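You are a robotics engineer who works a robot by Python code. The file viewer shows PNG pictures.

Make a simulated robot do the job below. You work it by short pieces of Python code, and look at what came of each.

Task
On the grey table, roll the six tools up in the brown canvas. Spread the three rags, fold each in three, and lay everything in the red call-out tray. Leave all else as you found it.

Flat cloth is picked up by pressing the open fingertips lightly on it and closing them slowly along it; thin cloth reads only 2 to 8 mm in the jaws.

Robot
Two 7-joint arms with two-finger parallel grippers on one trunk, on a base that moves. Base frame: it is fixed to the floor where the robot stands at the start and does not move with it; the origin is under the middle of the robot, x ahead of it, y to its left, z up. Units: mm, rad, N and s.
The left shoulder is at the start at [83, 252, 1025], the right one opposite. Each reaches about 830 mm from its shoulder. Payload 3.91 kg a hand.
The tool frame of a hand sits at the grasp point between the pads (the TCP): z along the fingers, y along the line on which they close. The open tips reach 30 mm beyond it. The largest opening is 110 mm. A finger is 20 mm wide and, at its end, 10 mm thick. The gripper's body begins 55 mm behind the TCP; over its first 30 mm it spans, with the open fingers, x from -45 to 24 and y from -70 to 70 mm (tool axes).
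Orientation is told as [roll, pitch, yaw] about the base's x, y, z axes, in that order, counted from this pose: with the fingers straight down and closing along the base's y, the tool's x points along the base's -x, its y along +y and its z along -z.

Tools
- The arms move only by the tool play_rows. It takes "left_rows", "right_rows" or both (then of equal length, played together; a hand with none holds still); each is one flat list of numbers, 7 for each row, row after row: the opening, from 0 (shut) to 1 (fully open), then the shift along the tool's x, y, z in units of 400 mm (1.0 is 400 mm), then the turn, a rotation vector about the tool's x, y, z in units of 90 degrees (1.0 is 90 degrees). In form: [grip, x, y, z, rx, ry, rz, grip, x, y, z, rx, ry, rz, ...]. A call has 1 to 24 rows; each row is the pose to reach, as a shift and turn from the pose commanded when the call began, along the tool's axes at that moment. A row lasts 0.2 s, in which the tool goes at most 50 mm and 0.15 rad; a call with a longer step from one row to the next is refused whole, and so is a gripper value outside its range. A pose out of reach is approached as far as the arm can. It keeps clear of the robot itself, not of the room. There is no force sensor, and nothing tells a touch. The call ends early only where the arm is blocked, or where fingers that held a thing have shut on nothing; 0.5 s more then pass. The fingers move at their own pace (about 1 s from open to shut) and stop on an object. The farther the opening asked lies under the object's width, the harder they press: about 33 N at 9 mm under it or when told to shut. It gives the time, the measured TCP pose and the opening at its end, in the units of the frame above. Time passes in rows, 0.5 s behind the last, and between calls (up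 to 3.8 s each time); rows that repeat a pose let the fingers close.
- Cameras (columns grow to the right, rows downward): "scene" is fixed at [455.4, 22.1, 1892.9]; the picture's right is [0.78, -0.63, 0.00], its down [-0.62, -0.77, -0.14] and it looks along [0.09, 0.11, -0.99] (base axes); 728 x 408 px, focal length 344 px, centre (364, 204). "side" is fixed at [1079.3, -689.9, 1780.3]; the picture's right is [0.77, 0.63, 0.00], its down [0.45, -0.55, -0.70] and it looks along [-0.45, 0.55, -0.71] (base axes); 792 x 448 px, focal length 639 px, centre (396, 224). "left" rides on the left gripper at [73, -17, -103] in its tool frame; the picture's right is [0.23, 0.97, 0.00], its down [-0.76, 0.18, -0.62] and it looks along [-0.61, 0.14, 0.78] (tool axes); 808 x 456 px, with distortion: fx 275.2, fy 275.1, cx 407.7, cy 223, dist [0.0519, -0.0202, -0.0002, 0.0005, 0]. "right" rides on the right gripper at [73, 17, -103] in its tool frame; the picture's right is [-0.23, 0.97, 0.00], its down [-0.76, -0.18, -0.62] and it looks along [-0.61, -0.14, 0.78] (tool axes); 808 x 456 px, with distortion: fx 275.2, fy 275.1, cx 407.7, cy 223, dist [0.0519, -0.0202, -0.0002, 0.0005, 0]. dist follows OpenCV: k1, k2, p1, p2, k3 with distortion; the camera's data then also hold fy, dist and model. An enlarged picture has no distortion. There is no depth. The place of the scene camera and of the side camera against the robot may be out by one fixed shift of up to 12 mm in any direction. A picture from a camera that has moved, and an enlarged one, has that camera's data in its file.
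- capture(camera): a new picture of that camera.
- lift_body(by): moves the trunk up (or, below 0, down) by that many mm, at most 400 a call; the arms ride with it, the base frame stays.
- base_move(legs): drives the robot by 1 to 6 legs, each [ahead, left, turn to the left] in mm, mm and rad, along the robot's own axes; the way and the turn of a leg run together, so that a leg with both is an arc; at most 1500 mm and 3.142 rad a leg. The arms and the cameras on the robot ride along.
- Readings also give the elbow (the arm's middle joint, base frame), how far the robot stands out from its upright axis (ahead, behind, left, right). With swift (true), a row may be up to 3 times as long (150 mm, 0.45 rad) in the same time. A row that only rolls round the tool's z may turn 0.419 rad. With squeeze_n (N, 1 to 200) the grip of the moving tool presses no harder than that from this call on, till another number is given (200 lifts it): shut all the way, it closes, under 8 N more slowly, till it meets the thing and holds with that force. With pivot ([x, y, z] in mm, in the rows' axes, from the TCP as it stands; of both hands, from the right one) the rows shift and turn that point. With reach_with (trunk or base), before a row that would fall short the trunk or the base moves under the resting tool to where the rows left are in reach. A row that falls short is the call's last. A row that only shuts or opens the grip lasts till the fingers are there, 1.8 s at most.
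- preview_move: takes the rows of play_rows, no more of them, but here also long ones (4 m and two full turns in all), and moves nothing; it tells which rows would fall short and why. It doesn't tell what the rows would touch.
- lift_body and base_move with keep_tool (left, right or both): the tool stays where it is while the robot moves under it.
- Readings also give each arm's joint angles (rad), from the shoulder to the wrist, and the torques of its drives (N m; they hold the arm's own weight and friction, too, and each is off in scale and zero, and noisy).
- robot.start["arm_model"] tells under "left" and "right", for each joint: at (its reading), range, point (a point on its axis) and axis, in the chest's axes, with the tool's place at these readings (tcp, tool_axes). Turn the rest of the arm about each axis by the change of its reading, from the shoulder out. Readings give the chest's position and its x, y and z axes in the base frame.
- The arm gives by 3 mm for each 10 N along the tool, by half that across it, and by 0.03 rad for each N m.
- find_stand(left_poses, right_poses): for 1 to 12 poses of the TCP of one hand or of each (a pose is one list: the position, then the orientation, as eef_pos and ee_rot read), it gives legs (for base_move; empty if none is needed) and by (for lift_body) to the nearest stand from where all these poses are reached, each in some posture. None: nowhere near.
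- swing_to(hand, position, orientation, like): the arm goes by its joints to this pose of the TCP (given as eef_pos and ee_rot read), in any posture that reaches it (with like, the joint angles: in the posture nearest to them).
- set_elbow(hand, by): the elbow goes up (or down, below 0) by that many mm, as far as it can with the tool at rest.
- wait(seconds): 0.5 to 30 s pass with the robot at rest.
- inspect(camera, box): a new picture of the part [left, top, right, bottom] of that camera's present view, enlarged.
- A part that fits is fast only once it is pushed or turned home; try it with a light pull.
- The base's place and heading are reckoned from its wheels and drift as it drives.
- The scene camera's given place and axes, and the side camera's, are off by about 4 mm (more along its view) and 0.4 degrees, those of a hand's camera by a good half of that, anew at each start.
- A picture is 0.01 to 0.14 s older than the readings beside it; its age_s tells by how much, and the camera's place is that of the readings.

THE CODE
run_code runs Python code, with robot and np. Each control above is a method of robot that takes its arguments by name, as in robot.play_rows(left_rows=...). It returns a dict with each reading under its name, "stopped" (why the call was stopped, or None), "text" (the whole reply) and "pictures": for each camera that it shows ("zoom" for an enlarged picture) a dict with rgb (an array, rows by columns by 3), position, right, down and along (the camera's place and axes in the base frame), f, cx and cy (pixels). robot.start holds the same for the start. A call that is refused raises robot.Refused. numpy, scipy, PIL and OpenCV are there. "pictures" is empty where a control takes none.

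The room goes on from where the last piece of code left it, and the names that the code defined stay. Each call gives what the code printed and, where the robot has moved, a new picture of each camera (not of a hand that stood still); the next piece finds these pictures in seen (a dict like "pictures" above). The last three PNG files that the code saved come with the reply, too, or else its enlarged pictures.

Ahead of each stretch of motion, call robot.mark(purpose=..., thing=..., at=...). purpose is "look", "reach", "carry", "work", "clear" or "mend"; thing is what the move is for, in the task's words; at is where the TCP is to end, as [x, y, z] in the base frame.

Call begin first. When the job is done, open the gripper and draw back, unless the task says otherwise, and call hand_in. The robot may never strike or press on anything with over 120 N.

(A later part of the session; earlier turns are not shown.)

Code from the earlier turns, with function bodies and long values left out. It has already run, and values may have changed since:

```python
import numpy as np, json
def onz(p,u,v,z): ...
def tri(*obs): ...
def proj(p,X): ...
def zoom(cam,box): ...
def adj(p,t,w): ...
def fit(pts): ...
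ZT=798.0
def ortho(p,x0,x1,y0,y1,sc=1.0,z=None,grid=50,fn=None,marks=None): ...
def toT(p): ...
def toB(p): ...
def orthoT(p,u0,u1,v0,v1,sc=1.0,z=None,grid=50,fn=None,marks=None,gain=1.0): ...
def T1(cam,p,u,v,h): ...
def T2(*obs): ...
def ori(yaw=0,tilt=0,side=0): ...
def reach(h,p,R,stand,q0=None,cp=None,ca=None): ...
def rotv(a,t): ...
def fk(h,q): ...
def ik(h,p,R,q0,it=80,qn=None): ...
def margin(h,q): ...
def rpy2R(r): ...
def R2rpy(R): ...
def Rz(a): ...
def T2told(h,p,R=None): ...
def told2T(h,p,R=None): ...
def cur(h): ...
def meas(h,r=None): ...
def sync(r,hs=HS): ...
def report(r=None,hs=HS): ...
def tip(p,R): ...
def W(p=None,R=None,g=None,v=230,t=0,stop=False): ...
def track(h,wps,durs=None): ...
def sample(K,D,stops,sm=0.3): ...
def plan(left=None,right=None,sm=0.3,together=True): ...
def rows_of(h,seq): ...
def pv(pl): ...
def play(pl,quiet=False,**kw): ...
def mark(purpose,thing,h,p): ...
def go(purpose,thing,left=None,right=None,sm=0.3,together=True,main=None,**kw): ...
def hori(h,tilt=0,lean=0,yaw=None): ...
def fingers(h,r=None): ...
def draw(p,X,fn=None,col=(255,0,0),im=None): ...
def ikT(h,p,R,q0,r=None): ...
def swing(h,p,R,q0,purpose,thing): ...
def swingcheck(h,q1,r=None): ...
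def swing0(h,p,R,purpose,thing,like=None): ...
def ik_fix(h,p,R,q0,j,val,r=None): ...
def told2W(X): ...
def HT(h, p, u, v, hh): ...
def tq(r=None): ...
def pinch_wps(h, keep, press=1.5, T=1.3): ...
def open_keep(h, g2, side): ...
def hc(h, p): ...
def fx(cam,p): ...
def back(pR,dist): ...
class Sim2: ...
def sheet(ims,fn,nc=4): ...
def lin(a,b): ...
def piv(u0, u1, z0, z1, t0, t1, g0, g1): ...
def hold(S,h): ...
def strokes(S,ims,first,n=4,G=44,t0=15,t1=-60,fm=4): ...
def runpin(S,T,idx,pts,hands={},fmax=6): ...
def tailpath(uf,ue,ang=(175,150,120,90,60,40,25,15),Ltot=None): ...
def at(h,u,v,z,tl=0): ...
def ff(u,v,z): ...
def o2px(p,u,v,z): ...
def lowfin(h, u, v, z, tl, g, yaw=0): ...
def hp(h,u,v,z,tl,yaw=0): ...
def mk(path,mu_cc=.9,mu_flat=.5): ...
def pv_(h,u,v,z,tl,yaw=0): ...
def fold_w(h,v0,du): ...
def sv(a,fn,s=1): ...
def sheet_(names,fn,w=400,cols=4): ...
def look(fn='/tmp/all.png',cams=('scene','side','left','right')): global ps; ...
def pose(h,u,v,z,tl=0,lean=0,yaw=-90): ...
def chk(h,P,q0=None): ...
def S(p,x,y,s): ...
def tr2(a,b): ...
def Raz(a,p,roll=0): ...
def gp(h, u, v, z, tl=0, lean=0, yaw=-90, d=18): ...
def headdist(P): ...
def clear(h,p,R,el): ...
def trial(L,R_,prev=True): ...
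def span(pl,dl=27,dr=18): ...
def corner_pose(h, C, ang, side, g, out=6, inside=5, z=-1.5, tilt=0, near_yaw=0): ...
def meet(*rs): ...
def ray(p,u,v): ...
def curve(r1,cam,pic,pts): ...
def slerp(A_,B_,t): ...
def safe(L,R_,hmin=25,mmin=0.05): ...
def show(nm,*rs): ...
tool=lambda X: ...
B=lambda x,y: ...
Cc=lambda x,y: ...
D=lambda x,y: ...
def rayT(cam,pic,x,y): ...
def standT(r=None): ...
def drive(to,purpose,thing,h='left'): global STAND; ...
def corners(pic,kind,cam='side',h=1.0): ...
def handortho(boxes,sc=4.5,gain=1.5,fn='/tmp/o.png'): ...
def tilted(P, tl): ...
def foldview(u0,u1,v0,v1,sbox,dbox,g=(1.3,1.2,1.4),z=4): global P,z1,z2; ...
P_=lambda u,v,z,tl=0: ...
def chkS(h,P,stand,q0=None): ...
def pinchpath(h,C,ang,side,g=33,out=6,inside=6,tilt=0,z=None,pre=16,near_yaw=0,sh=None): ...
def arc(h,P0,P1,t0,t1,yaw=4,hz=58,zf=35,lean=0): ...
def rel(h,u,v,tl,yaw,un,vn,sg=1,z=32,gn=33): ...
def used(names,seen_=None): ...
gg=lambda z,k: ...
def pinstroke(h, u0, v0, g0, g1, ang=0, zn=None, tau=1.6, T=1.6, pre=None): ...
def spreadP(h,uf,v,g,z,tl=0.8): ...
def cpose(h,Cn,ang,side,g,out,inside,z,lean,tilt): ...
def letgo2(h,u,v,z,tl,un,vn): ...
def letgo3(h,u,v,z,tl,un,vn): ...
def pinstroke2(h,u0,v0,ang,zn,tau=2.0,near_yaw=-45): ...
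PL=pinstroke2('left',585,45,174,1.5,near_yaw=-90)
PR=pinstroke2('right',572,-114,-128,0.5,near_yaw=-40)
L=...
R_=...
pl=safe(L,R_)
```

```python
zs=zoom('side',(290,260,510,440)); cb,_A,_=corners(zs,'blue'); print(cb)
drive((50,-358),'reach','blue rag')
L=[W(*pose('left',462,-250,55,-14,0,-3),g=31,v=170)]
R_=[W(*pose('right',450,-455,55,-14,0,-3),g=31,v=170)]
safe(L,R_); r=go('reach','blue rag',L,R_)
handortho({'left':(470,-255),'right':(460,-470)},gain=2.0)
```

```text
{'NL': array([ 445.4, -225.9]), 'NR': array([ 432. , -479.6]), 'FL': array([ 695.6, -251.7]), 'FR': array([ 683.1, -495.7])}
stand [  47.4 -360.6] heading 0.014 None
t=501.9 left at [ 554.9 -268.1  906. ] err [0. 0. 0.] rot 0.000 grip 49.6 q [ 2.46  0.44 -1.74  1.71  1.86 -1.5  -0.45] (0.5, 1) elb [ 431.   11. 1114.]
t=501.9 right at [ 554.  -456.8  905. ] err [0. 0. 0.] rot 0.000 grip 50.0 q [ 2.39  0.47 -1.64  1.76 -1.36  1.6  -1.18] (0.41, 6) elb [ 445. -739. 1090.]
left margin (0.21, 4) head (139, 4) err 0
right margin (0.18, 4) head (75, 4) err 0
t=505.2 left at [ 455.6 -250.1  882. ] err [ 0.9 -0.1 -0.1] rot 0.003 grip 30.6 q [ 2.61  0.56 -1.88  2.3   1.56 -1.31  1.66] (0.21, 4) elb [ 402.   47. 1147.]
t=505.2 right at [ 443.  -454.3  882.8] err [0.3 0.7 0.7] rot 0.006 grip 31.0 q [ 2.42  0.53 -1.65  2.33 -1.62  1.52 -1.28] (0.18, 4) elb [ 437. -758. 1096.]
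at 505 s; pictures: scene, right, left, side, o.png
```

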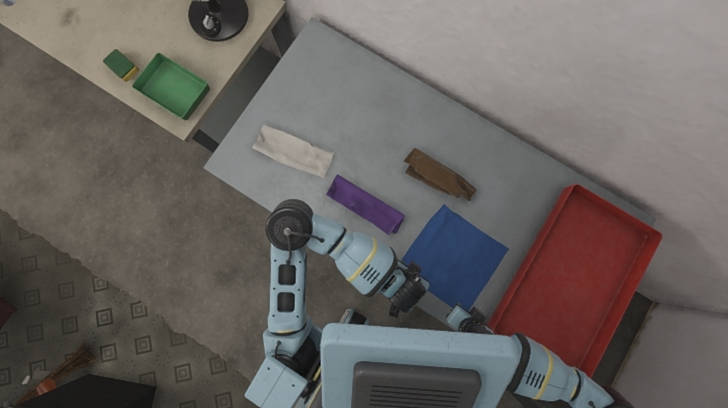

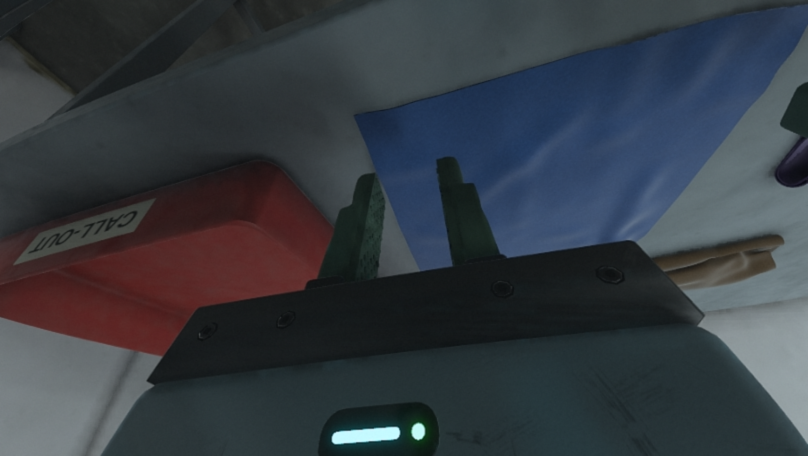

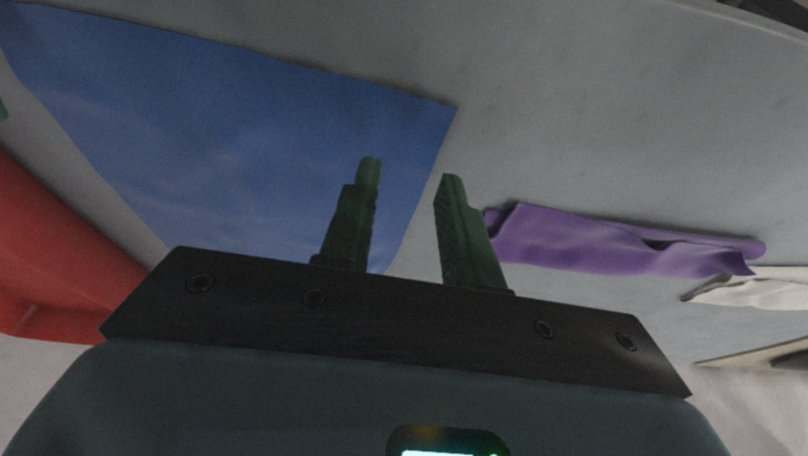

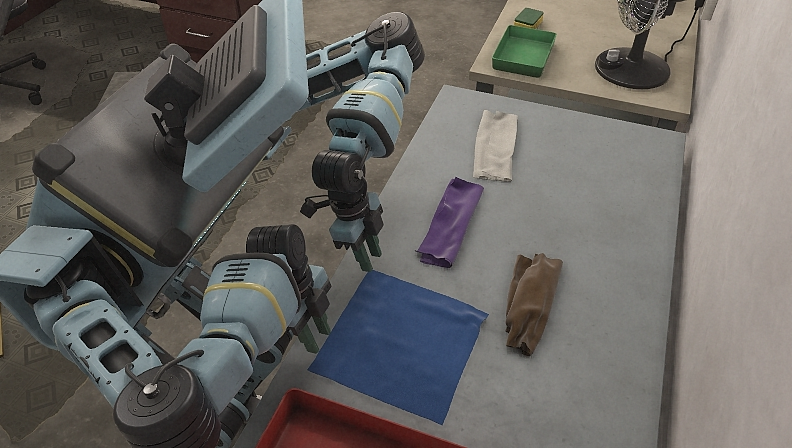

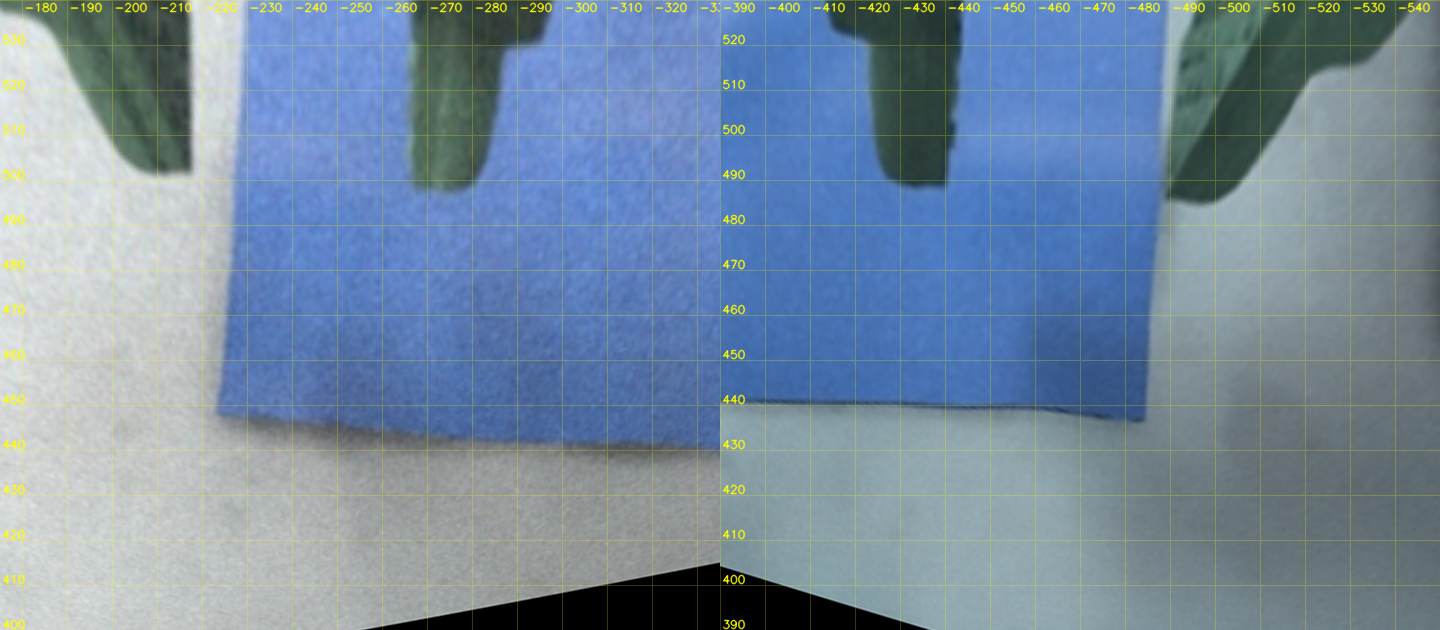

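```python
L,pL=pinchpath('left',(446.5,-224),-95,1,g=31,inside=10,tilt=-19,z=0.3); R_,pR=pinchpath('right',(435,-483),87,-1,g=31,inside=10,tilt=-18,z=-0.5)
print(pL[0],pR[0],pL[1][:,2],pR[1][:,2]); safe(L,R_)
r=go('reach','blue rag',L,R_,squeeze_n=30)
```

```text
[ 453.56 -258.02  799.93] [ 446.73 -450.29  799.05] [ 0.32 -0.04 -0.95] [ 0.31 -0.01 -0.95]
left margin (0.1, 4) head (145, 4) err 0
right margin (0.1, 4) head (80, 5) err 0
t=508.8 left at [ 443.8 -256.7  831.2] err [-0.1  0.2  3.4] rot 0.005 grip 0.0 q [ 2.51  0.52 -1.97  2.4   1.27 -1.26  1.82] (0.12, 4) elb [ 416.   38. 1118.]
t=508.8 right at [ 436.9 -450.6  831.2] err [-0.6 -0.5  4.1] rot 0.009 grip 0.0 q [ 2.32  0.49 -1.76  2.39 -1.86  1.52 -1.15] (0.12, 4) elb [ 448. -744. 1065.]
at 509 s; pictures: scene, right, left, side
```

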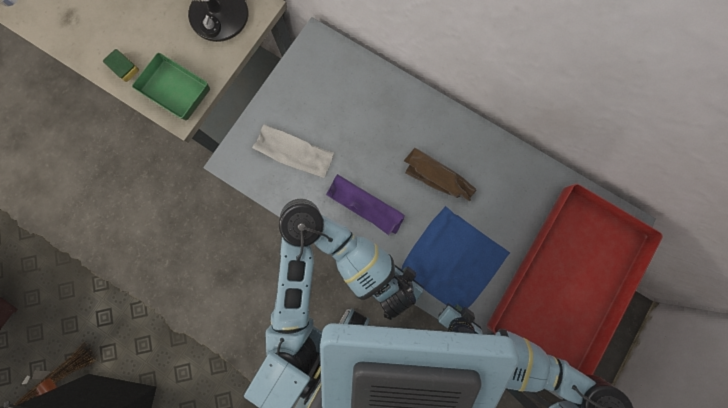

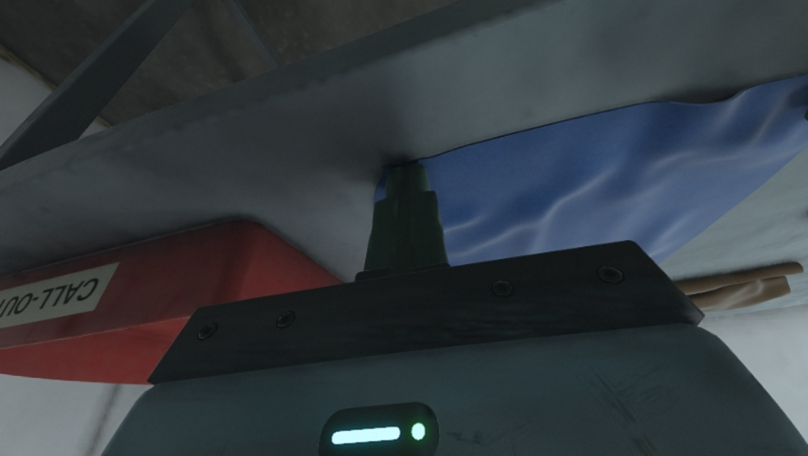

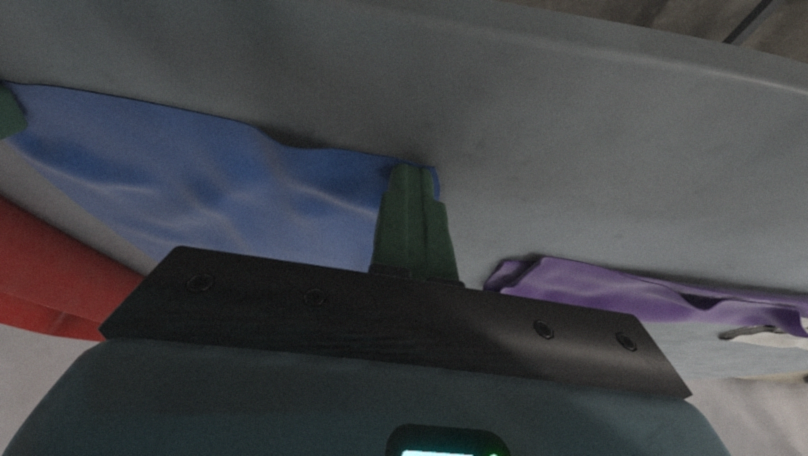

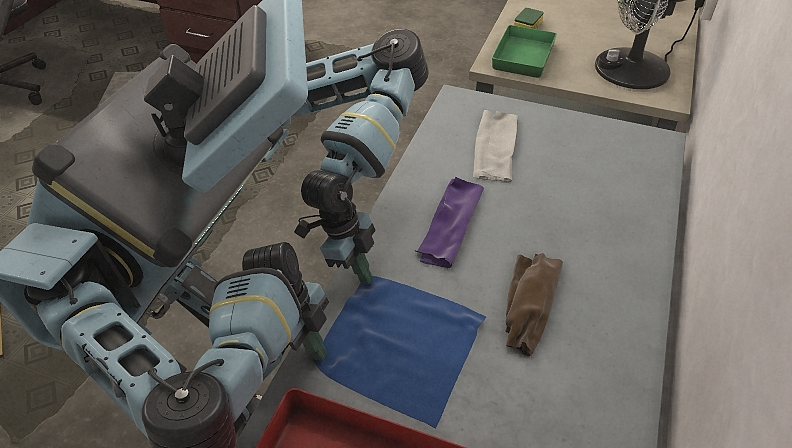

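```python
z3=zoom('left',(300,120,500,232)); z4=zoom('right',(310,115,510,227)); sv(np.vstack([gg(z3,3),gg(z4,3)]),'/tmp/z3.png',1.2)
z1=zoom('side',(290,250,420,390)); sv(gg(z1,1.8),'/tmp/z1.png',1.8)
handortho({'left':(470,-285),'right':(460,-430)},gain=2.6)
```

```text
at 509 s; pictures: z3.png, z1.png, o.png
```

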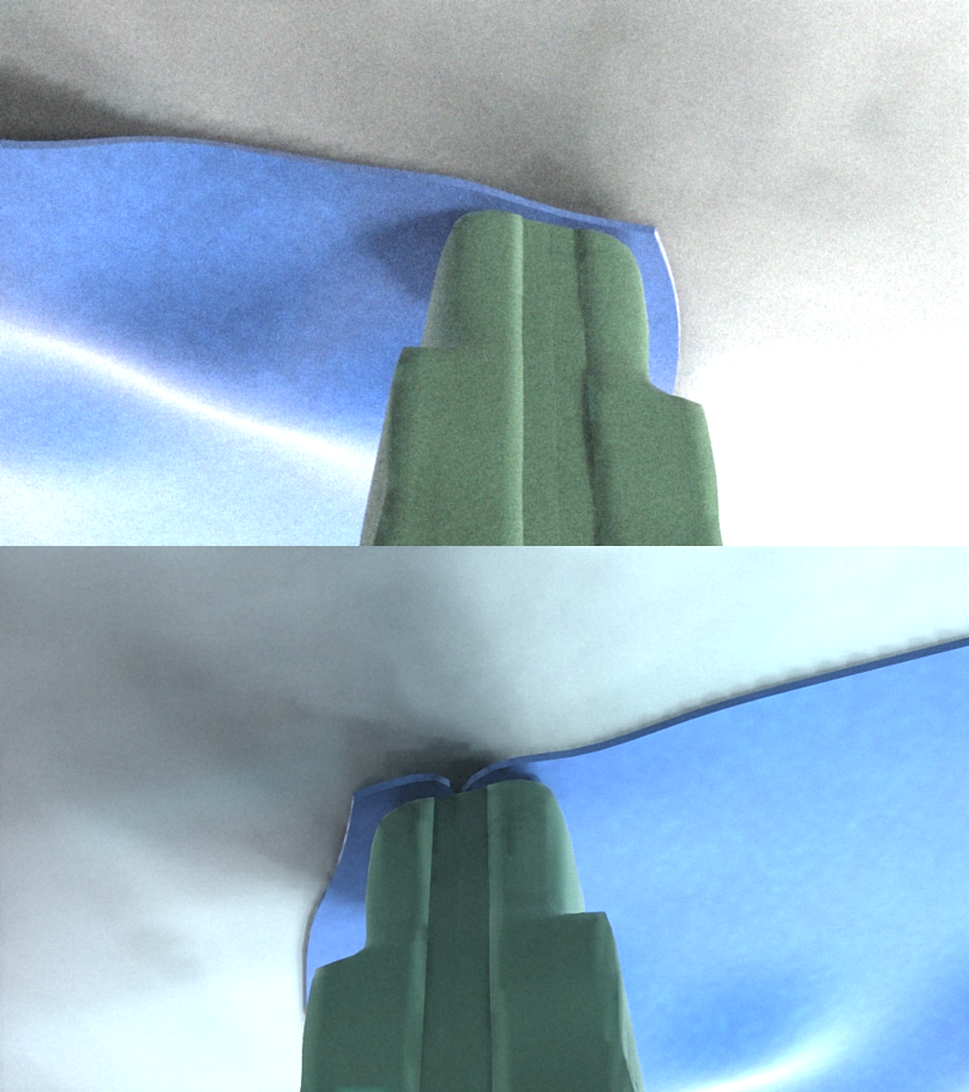

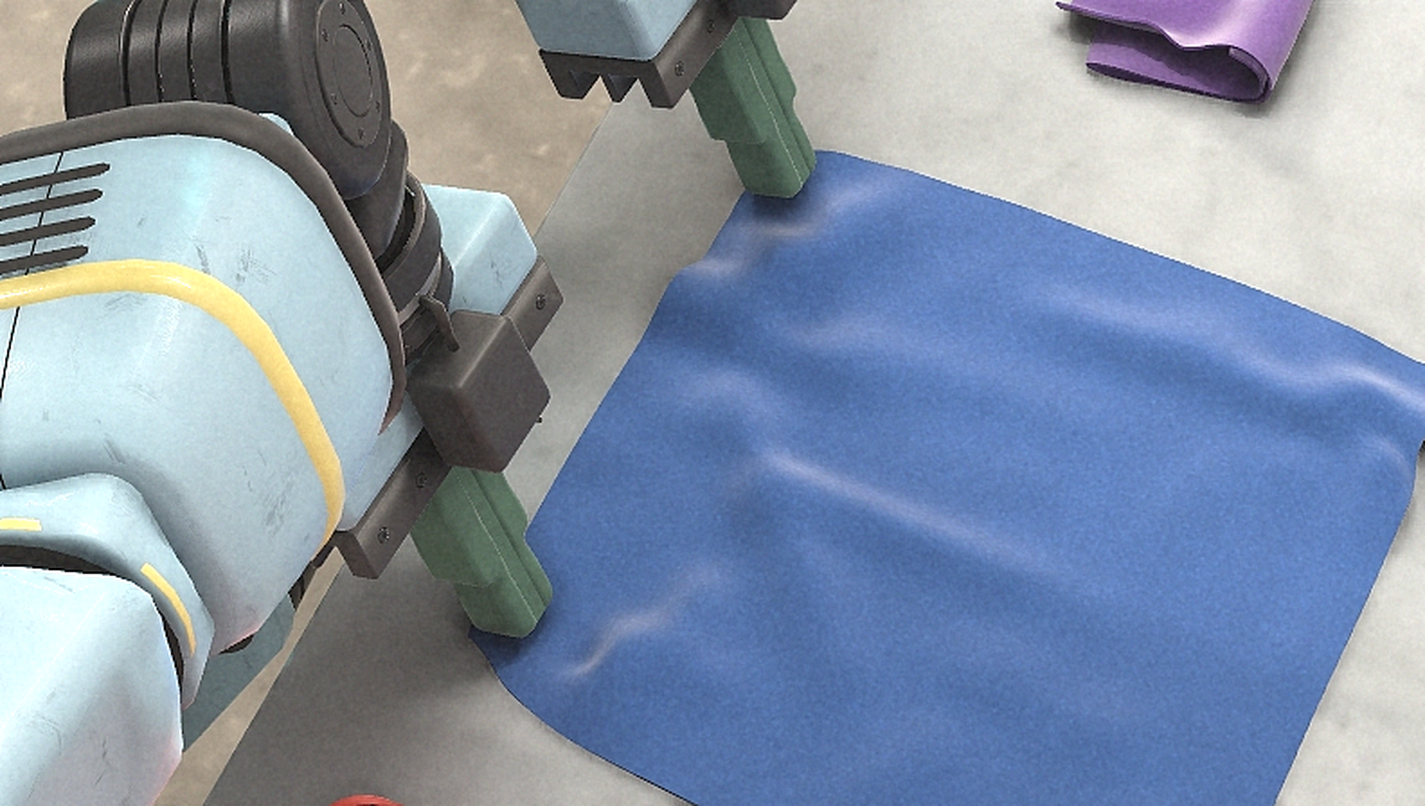

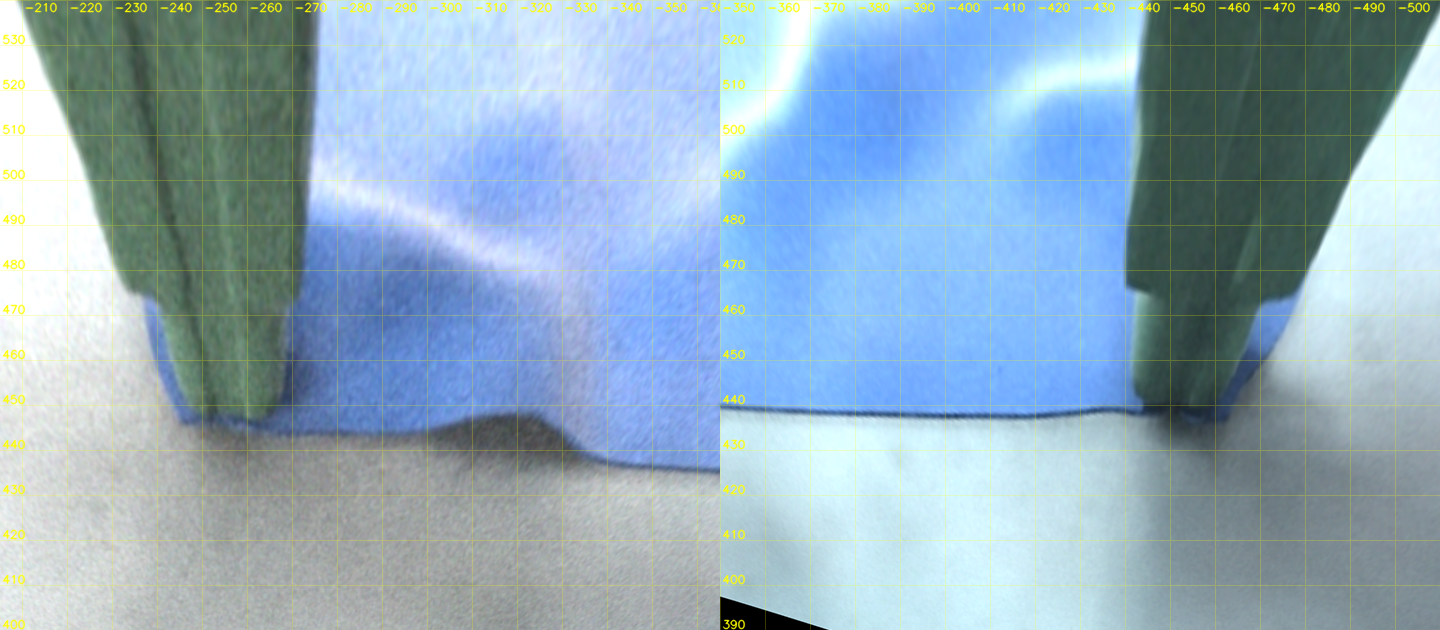

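```python
pa,Ra,ea=cpose('left',(446.5,-224),-95,1,31,6,10,1.0,0.5,-19); pb,Rb,eb=cpose('right',(435,-483),87,-1,31,6,10,0.5,0.5,-18)
pa2,Ra2,ea=cpose('left',(446.5,-224),-95,1,41,5,10,-0.3,0,-11); pb2,Rb2,eb=cpose('right',(435,-483),87,-1,41,5,10,-1.0,0,-11)
L=[W(pa,Ra,31,t=1.0,stop=True),W(pa+[0,0,10],Ra,31,v=50),W(pa2+[0,0,20],Ra2,41,v=50)]
R_=[W(pb,Rb,31,t=1.0,stop=True),W(pb+[0,0,10],Rb,31,v=50),W(pb2+[0,0,20],Rb2,41,v=50)]
safe(L,R_); r=go('mend','blue rag',L,R_)
handortho({'left':(470,-270),'right':(460,-450)},gain=2.4)
```

```text
left margin (0.1, 4) head (167, 4) err 0
right margin (0.1, 4) head (100, 5) err 0
t=511.9 left at [ 448.2 -250.3  847.7] err [-0.4 -0.5 -0.4] rot 0.006 grip 40.7 q [ 2.54  0.56 -1.92  2.31  1.5  -1.26  1.65] (0.2, 4) elb [ 409.   48. 1127.]
t=511.9 right at [ 440.6 -457.3  848. ] err [-0.   0.4  0.6] rot 0.006 grip 40.7 q [ 2.35  0.54 -1.71  2.33 -1.68  1.48 -1.28] (0.19, 4) elb [ 440. -760. 1074.]
at 512 s; pictures: scene, right, left, side, o.png
```

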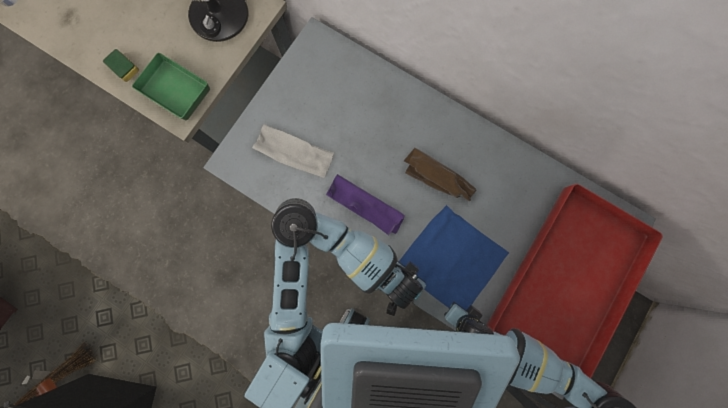

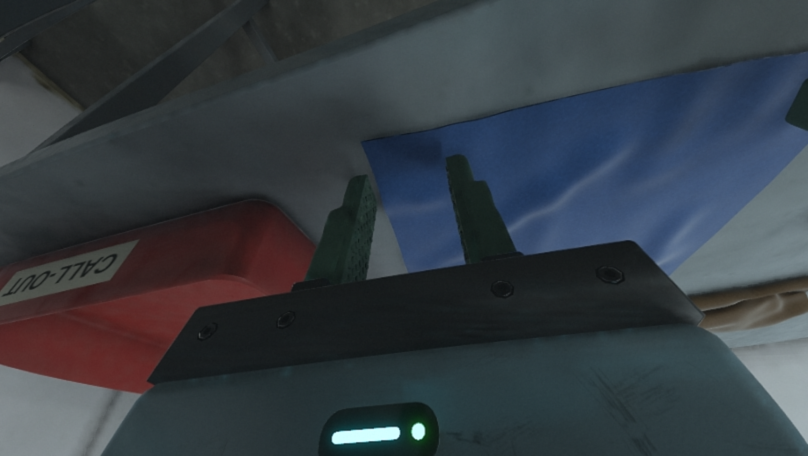

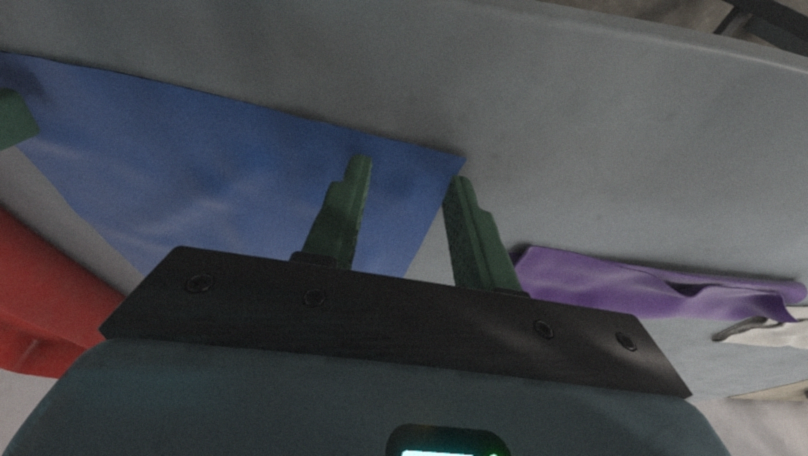

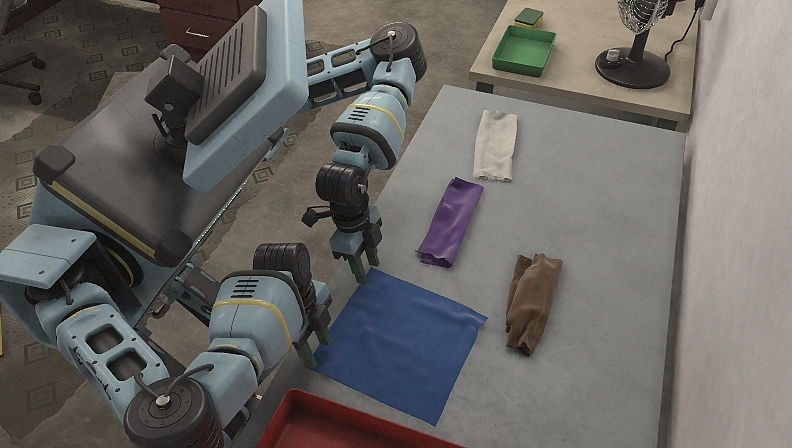

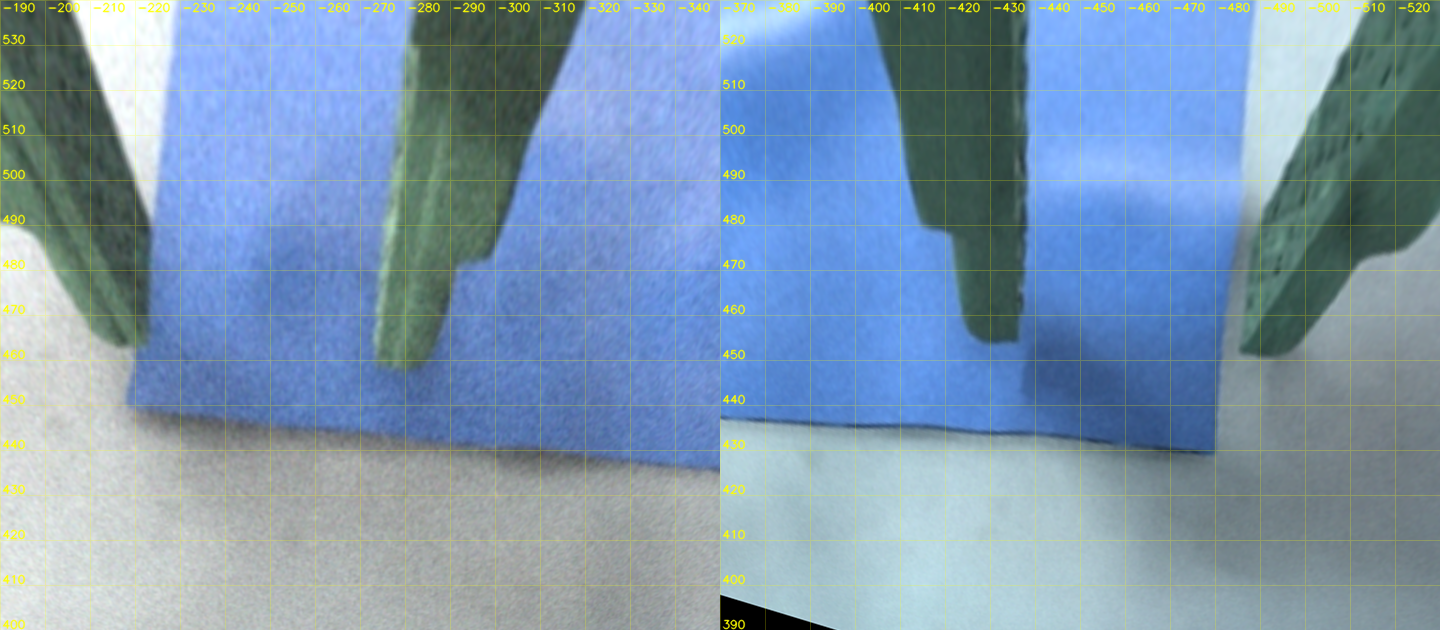

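```python
def pinchpath2(h,Cn,ang,side,g,out,inside,z,tilt,pre=10):
    p,R,e=cpose(h,Cn,ang,side,g,out,inside,z,0,tilt); sh=g*0.40
    return [W(p+[0,0,pre],R,g,v=90),W(p,R,g,v=40,stop=True),W(p+e*sh+[0,0,-0.4],R,0,t=1.6,stop=True)],(p+e*sh+30*R[:,2],R,e)
L,pL=pinchpath2('left',(448,-219.5),-96,1,40,6,9,-0.3,-10); R_,pR=pinchpath2('right',(428,-479),85,-1,40,6,9,-0.8,-10)
print(pL[0],pR[0]); safe(L,R_)
r=go('mend','blue rag',L,R_,squeeze_n=30)
```

```text
[ 452.56 -262.21  798.57] [ 440.63 -437.94  798.07]
left margin (0.21, 4) head (172, 4) err 0
right margin (0.19, 4) head (102, 5) err 0
t=515.7 left at [ 447.5 -260.8  830.9] err [0.2 0.8 3.2] rot 0.008 grip 2.5 q [ 2.51  0.51 -1.95  2.28  1.48 -1.23  1.64] (0.23, 4) elb [ 419.   35. 1119.]
t=515.7 right at [ 435.2 -438.1  830.7] err [-0.2 -0.6  3.5] rot 0.004 grip 2.5 q [ 2.31  0.46 -1.72  2.29 -1.7   1.49 -1.2 ] (0.22, 4) elb [ 452. -736. 1061.]
at 516 s; pictures: scene, right, left, side
```

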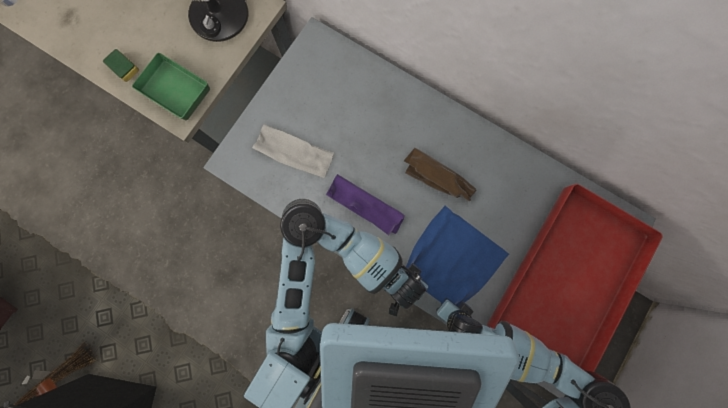

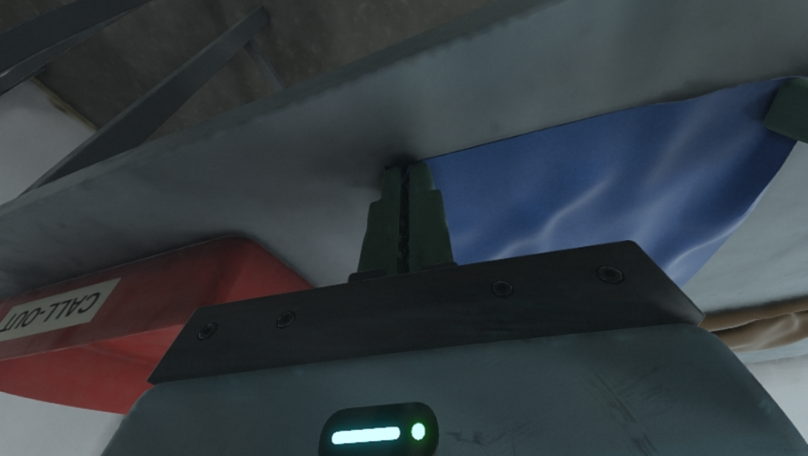

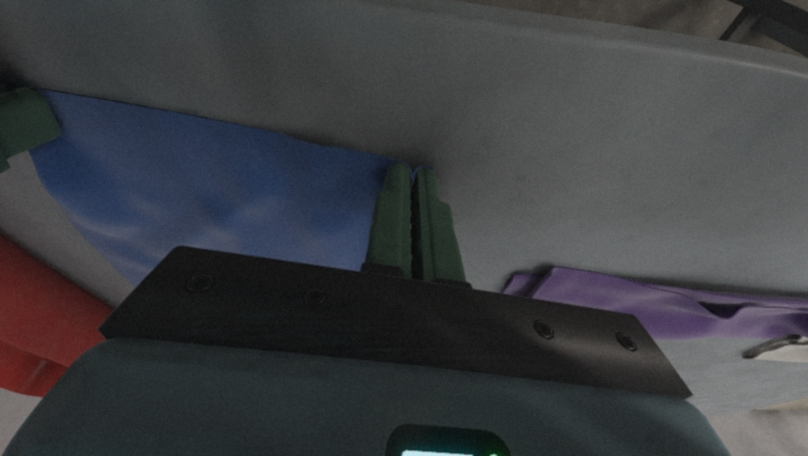

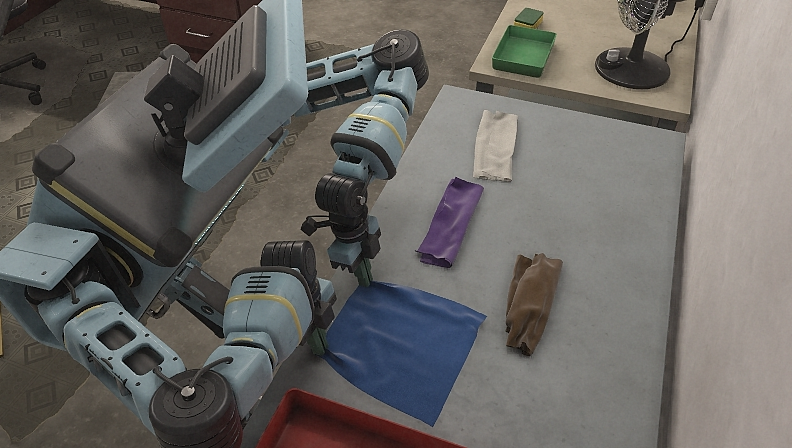

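```python
zs=zoom('side',(290,260,510,440)); cb,_A,_=corners(zs,'blue'); print(cb)
L=arc('left',(452.5,-262),(559,-270),-10,44,yaw=-5,hz=58,zf=38); R_=arc('right',(440.6,-438),(546,-449),-10,44,yaw=-5,hz=58,zf=38)
pl=safe(L,R_); print(span(pl,27,27))
r=go('work','blue rag',L,R_)
foldview(470,730,-540,-200,(385,195,525,325),(300,260,520,440),g=(1.6,1.6,1.8))
```

```text
{'NL': array([ 466.3, -254. ]), 'NR': array([ 445.3, -448.2]), 'FL': array([ 687.3, -275.7]), 'FR': array([ 669.8, -503.7])}
left margin (0.05, 6) head (178, 4) err 0
right margin (0.15, 6) head (109, 5) err 0
[176. 176. 177. 177. 177. 178. 178. 179. 179. 179. 179. 179.]
t=518.6 left at [ 579.4 -269.8  857.8] err [-0.5  0.2  0.2] rot 0.002 grip 2.5 q [ 2.22  0.12 -1.84  0.88  2.3  -1.98  0.7 ] (0.03, 6) elb [ 463.  -91. 1038.]
t=518.6 right at [ 566.4 -448.9  858.2] err [-0.4  0.1  0.6] rot 0.006 grip 2.5 q [ 2.22  0.22 -1.76  1.06 -0.85  1.94 -2.14] (0.07, 6) elb [ 473. -657. 1034.]
at 519 s; pictures: scene, right, left, side, o.png, z1.png
```

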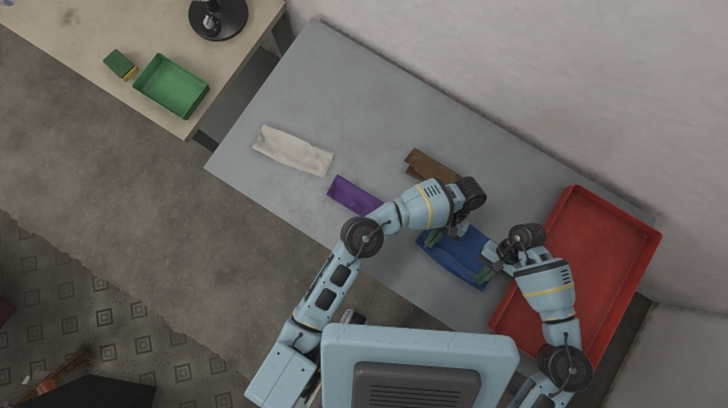

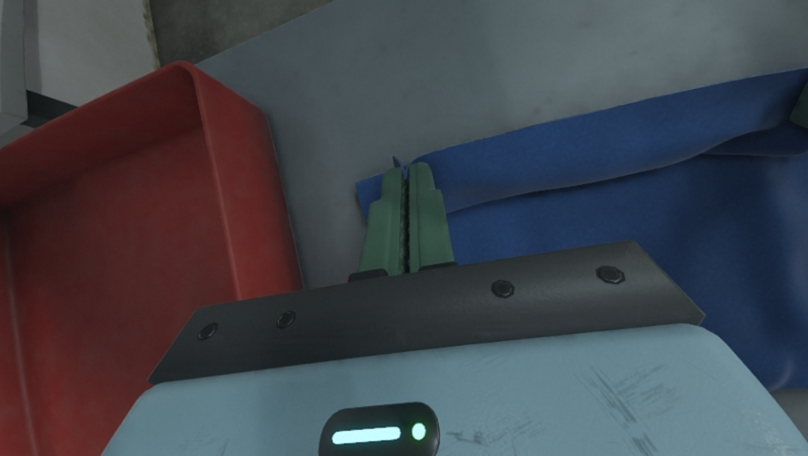

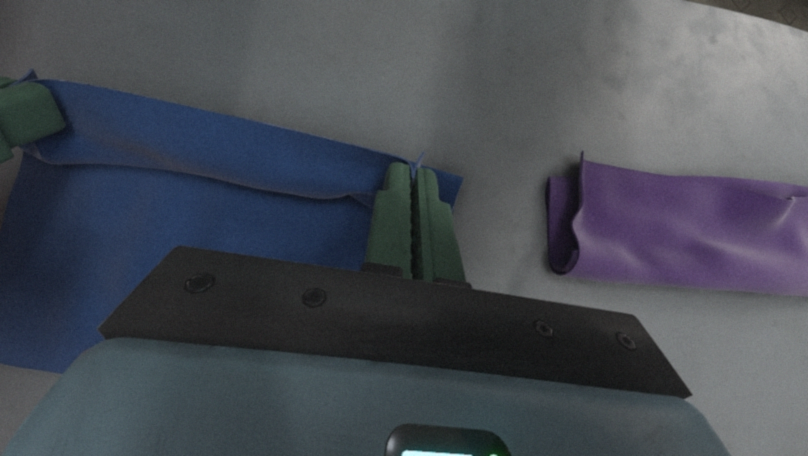

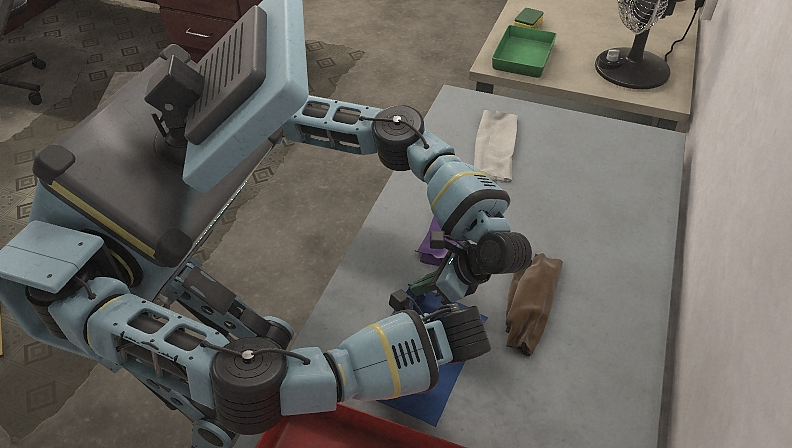

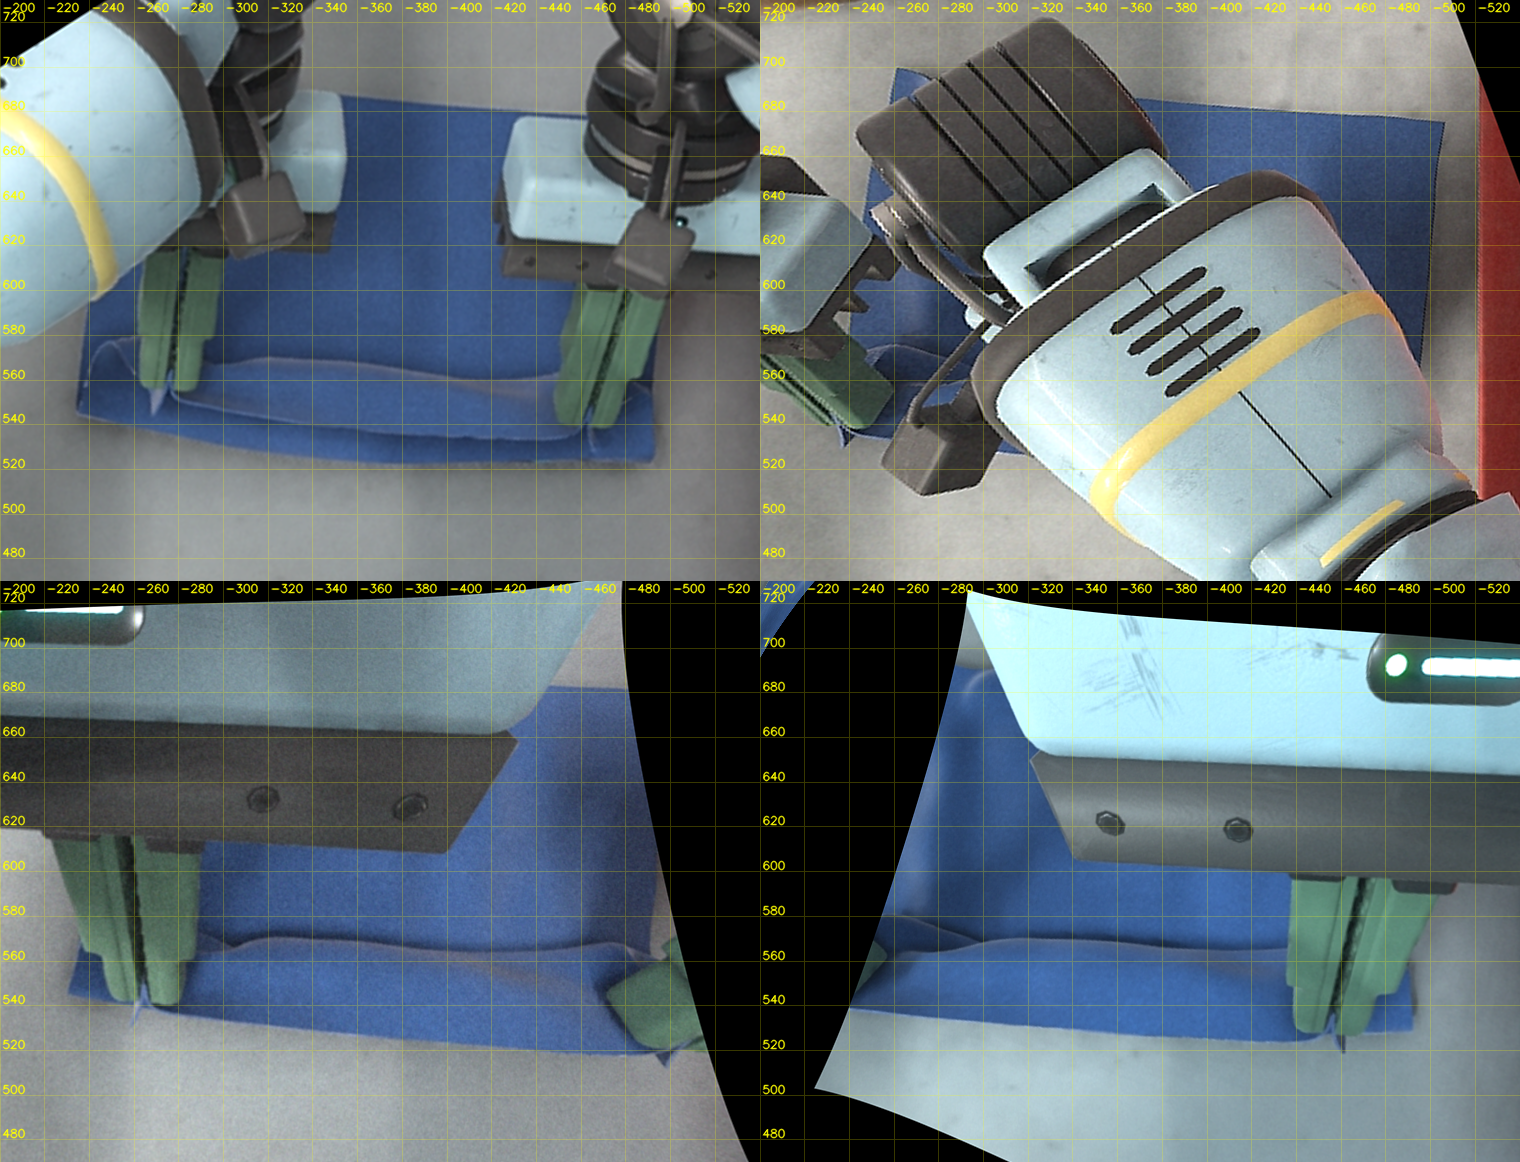

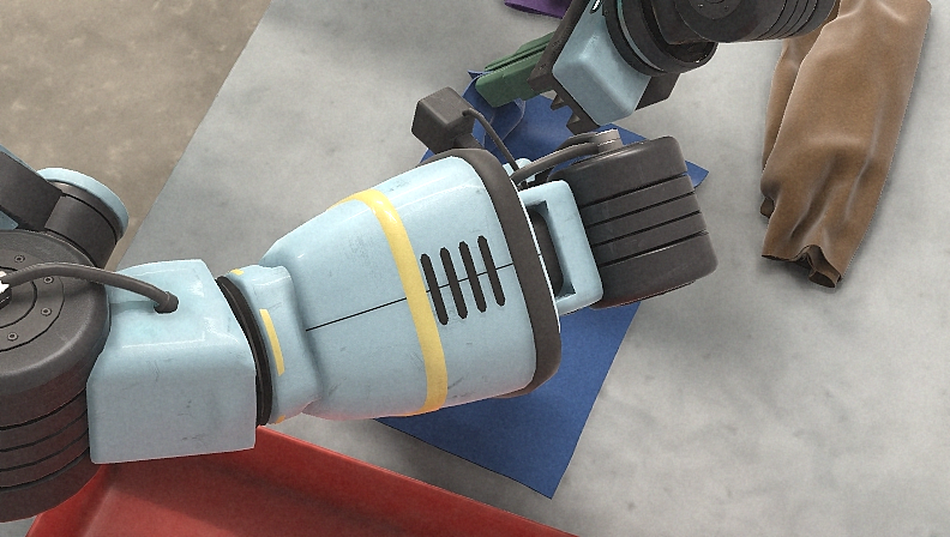

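```python
def letgo4(h,u,v,z,tl,un,vn,yaw):
    P=lambda u_,v_,z_,t_,y_=yaw: pose(h,u_,v_,z_,t_,0,y_)
    return [W(*P(u+2,v,z+1,tl-2),g=26,t=0.6),W(*P(u+20,v-2,z+22,tl*0.7),g=26,v=70),W(*P(un,vn,70,0),g=26,v=130)]
L=letgo4('left',559,-270,38,44,596,-268,-5); R_=letgo4('right',546,-449,38,44,580,-462,-5)
pl=safe(L,R_,mmin=0.02)
r=go('clear','blue rag',L,R_)
foldview(470,730,-540,-200,(385,195,525,325),(300,260,520,440),g=(1.6,1.6,1.8))
```

```text
left margin (0.05, 6) head (204, 7) err 0
right margin (0.14, 6) head (160, 5) err 0
t=521.2 left at [ 596. -268.  898.] err [ 0. -0.  0.] rot 0.005 grip 26.4 q [ 2.5   0.38 -1.86  1.57  1.88 -1.42  1.02] (0.47, 1) elb [ 434.   -8. 1125.]
t=521.2 right at [ 580.2 -461.9  898.7] err [0.2 0.1 0.7] rot 0.002 grip 26.4 q [ 2.47  0.46 -1.78  1.69 -1.31  1.47 -1.86] (0.5, 1) elb [ 441. -736. 1112.]
at 521 s; pictures: scene, right, left, side, o.png, z1.png
```

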